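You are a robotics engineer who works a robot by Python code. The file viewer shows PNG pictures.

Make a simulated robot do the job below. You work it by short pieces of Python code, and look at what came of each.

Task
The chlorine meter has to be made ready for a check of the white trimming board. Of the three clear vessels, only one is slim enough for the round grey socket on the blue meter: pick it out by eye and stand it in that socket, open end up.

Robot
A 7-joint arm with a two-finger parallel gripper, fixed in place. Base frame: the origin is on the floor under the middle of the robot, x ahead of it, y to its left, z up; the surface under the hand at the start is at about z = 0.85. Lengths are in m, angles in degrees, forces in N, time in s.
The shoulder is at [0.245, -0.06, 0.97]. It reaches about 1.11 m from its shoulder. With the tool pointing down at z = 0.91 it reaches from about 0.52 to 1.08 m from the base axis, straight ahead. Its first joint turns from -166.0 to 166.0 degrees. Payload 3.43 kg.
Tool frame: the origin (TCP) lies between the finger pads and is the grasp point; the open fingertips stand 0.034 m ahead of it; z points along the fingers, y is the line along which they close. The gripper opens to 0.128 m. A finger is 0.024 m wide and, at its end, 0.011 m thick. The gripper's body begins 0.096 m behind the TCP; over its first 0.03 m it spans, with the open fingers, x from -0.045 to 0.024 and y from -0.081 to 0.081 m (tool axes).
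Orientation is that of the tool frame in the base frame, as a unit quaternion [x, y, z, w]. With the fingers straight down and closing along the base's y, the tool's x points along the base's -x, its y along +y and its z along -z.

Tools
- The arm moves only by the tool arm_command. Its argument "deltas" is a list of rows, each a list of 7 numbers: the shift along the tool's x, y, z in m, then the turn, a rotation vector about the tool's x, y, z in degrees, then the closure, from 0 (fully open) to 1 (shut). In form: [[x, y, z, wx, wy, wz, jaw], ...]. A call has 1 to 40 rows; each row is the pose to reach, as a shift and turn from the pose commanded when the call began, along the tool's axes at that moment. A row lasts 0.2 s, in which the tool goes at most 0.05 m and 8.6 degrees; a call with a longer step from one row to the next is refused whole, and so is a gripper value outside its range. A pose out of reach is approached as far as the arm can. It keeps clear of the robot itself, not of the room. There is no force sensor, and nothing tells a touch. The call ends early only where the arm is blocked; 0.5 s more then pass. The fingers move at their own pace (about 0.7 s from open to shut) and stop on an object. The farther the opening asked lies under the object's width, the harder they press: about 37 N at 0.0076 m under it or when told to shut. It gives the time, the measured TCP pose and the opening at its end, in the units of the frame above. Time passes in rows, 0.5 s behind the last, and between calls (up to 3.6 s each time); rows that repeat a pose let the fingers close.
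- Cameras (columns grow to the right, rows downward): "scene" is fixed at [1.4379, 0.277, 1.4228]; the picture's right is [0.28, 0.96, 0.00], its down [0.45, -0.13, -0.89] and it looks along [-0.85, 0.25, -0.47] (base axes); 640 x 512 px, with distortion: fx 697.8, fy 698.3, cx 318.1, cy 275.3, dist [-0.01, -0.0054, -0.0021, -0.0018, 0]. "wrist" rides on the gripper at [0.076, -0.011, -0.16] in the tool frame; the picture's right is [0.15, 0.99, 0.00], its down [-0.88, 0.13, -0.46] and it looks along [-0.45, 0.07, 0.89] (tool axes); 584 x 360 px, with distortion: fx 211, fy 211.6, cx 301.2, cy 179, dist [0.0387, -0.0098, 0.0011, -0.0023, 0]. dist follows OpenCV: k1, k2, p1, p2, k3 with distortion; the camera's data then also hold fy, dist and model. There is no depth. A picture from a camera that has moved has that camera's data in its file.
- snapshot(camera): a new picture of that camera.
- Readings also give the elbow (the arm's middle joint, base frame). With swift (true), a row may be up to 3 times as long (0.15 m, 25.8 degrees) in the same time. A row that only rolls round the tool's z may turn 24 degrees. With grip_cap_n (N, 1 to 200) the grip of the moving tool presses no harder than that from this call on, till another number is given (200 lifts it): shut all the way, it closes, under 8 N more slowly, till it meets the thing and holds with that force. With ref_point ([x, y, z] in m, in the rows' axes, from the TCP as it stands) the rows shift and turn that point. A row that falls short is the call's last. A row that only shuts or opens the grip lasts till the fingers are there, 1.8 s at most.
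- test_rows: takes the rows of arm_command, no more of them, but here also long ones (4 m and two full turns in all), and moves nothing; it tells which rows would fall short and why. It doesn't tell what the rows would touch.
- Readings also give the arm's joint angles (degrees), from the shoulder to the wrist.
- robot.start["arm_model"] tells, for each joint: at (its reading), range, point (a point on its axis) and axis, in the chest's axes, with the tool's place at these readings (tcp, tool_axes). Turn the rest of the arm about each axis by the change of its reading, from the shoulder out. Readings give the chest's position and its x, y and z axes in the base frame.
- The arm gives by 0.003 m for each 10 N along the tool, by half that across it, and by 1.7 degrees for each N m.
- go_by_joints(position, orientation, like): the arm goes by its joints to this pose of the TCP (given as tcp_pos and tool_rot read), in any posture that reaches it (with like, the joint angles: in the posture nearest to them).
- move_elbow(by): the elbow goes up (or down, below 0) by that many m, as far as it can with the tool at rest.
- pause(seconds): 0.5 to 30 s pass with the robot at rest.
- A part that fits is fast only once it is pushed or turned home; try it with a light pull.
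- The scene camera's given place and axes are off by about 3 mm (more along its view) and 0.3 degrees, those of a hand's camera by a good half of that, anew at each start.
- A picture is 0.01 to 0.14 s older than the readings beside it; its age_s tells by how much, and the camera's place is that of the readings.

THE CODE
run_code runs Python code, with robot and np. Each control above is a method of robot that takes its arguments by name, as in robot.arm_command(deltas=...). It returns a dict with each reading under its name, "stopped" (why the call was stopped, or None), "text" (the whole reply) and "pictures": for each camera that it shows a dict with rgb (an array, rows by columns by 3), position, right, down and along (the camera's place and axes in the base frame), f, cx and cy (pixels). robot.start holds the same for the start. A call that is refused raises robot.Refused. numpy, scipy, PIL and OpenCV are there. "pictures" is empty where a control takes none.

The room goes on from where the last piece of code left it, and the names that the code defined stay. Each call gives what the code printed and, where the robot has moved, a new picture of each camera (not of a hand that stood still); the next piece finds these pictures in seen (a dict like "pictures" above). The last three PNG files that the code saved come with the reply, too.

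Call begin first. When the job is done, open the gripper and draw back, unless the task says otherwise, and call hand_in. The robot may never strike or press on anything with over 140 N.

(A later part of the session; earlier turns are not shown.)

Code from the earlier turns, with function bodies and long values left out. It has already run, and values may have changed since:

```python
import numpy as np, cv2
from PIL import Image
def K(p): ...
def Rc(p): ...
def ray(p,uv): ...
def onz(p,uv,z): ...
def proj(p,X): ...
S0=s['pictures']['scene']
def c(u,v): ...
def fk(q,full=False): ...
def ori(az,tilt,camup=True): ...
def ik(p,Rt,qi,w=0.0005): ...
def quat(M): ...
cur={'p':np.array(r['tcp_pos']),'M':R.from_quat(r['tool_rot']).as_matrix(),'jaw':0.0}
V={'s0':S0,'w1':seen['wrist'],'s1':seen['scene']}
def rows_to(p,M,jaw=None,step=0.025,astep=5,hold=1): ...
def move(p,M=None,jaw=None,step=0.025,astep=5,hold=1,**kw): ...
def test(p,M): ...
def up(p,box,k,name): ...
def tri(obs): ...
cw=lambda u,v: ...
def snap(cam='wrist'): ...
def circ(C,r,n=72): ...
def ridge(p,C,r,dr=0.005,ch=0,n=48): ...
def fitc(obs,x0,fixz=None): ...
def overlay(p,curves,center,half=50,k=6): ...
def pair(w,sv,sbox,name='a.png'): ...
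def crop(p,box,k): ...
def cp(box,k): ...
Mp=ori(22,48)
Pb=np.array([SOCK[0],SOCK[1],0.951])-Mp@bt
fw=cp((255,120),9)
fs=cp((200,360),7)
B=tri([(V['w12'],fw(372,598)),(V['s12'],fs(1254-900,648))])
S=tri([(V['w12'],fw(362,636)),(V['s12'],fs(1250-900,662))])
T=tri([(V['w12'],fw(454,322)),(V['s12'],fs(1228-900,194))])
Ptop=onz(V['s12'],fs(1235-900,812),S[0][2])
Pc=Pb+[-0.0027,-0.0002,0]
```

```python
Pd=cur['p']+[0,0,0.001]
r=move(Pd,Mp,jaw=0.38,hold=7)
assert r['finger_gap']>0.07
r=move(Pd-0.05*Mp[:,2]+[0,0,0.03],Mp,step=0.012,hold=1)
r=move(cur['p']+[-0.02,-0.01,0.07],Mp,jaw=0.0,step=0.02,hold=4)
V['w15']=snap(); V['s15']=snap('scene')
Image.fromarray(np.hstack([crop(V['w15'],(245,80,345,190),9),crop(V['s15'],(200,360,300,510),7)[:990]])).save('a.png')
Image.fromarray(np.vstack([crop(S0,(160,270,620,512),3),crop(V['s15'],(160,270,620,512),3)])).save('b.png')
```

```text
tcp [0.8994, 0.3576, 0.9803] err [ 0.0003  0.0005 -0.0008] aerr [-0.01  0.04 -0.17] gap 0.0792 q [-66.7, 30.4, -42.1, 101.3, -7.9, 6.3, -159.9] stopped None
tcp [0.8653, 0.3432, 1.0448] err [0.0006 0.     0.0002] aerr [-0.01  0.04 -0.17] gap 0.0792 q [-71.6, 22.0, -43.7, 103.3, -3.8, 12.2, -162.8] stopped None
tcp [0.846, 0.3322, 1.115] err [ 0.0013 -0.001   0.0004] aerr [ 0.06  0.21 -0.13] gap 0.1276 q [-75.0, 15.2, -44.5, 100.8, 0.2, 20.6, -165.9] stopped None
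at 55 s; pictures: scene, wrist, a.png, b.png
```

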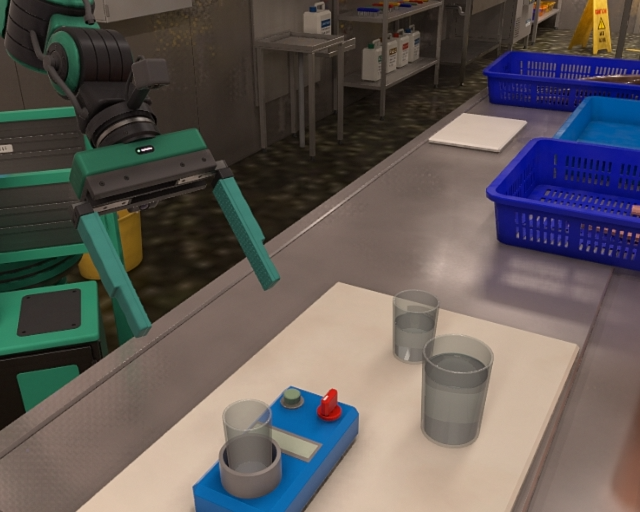

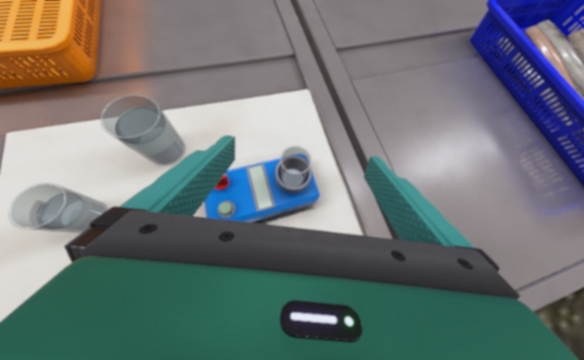

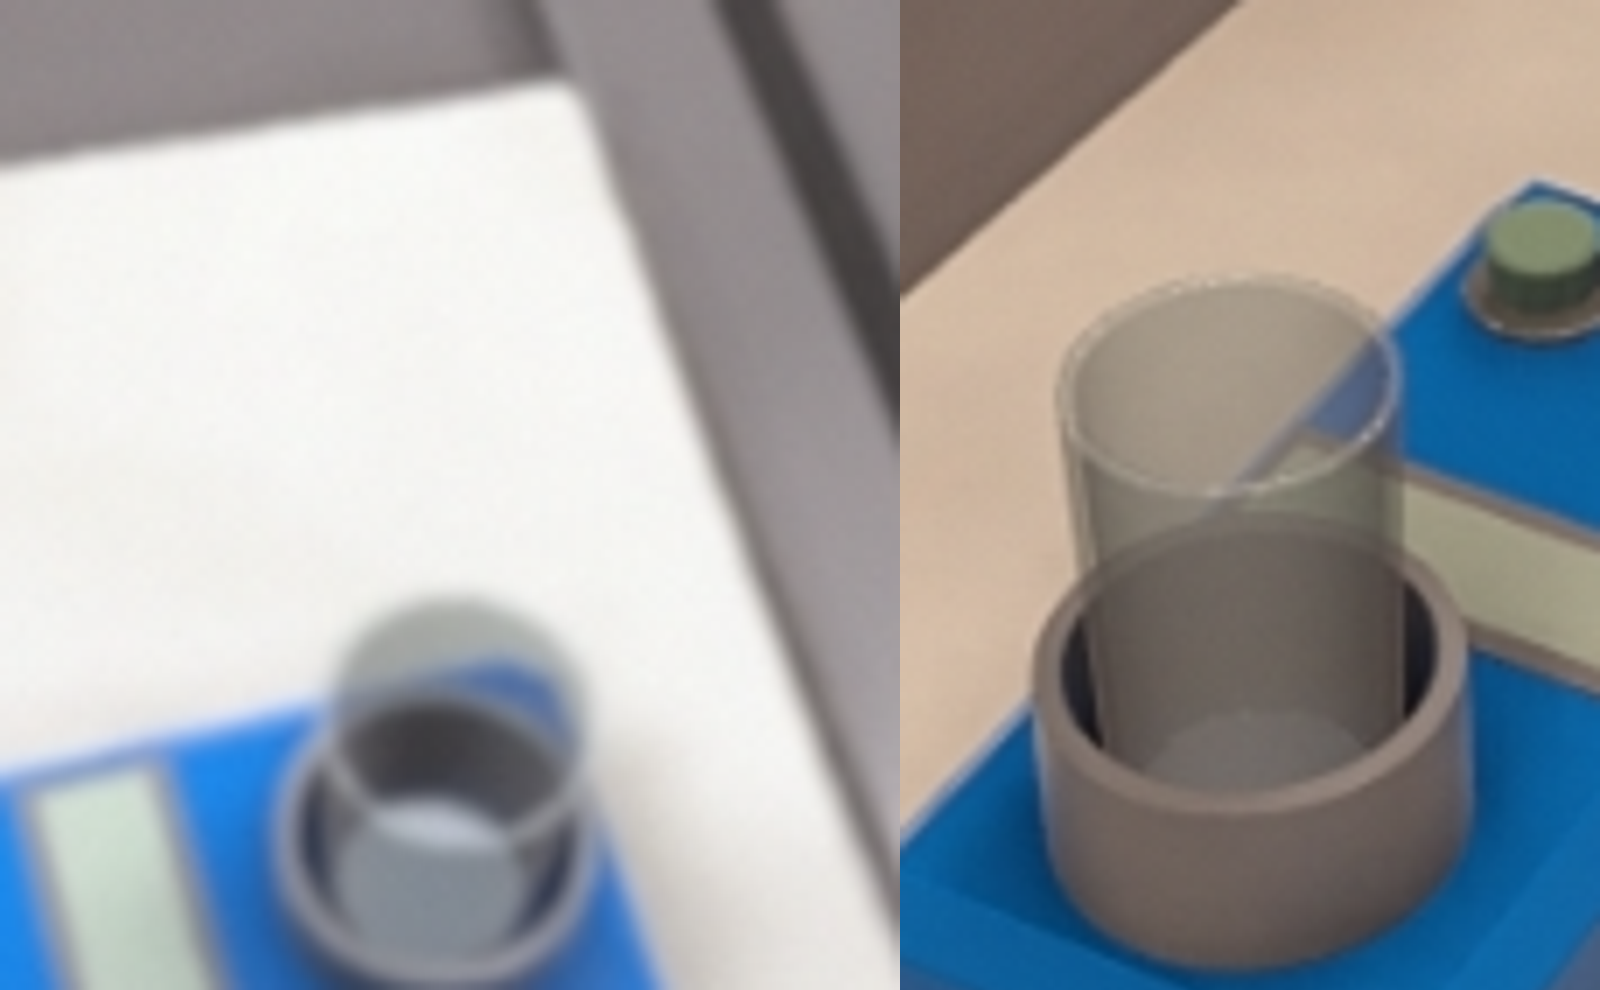

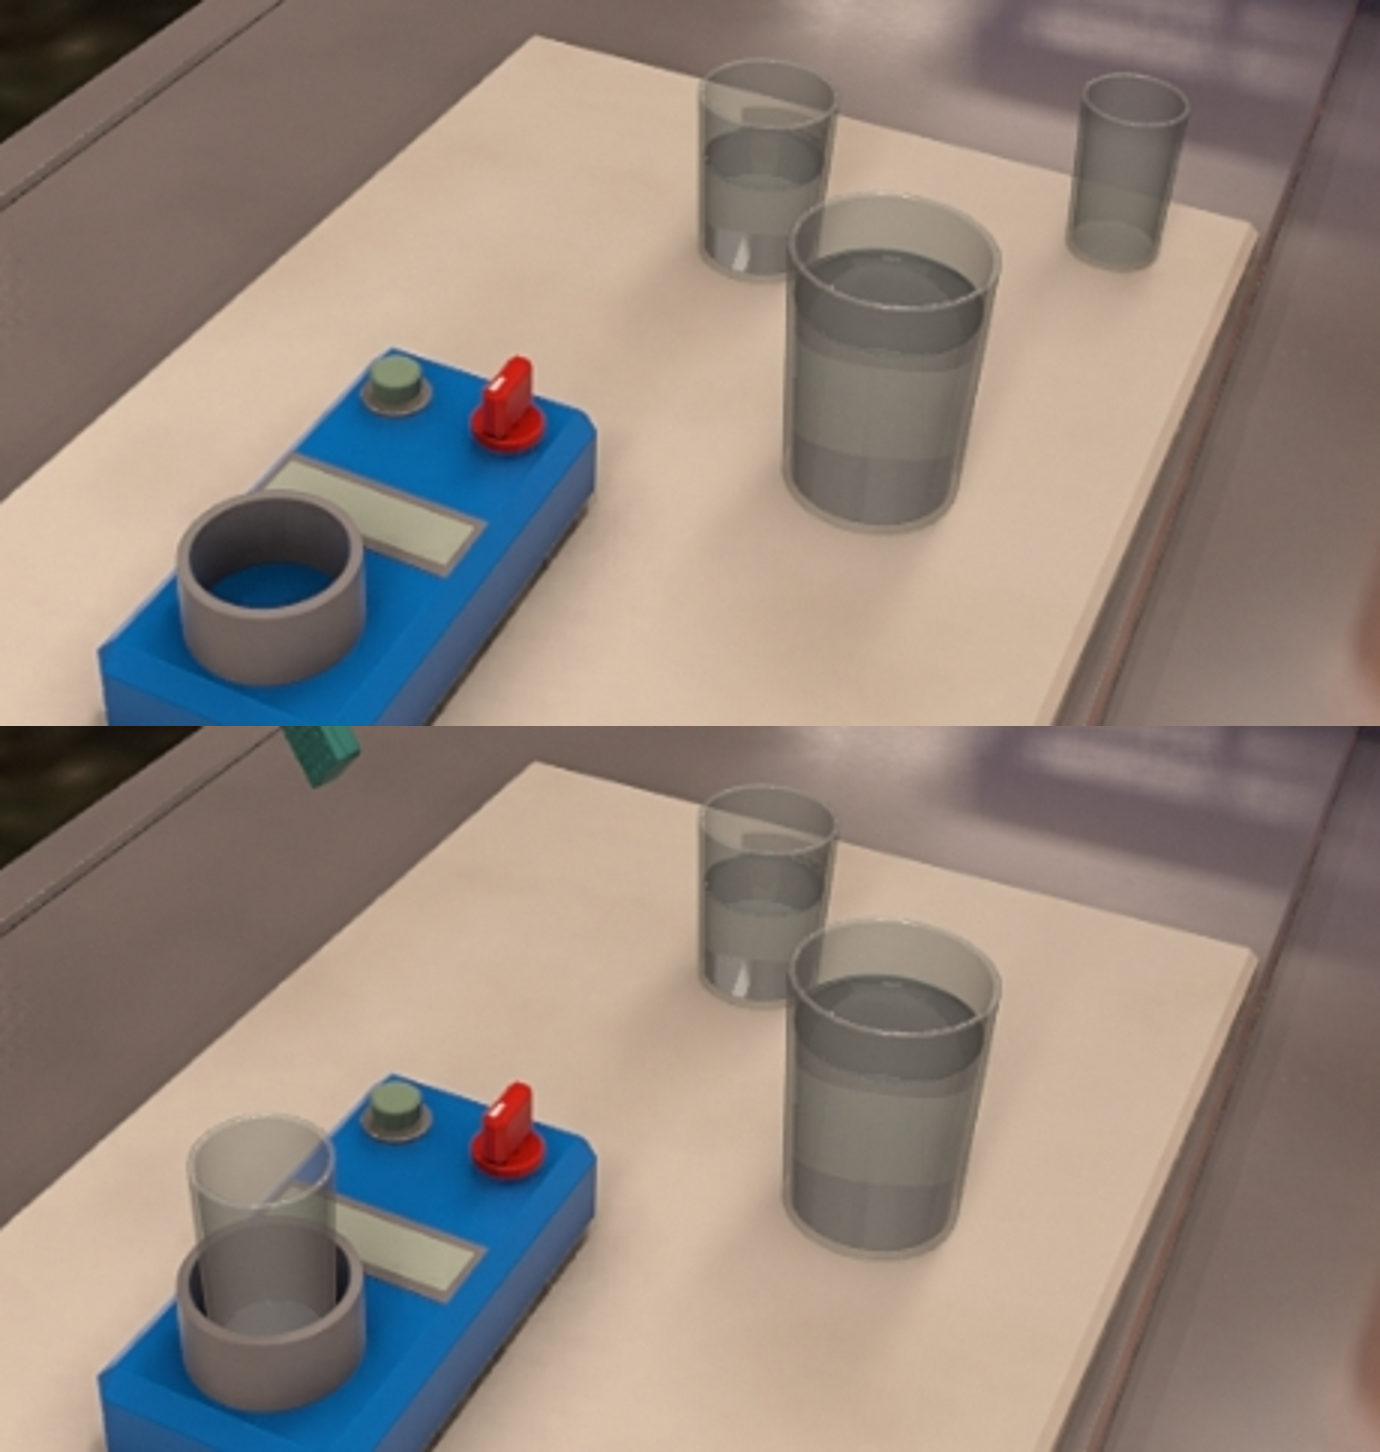

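Request:
hand_in()

```text
Handed in.
```

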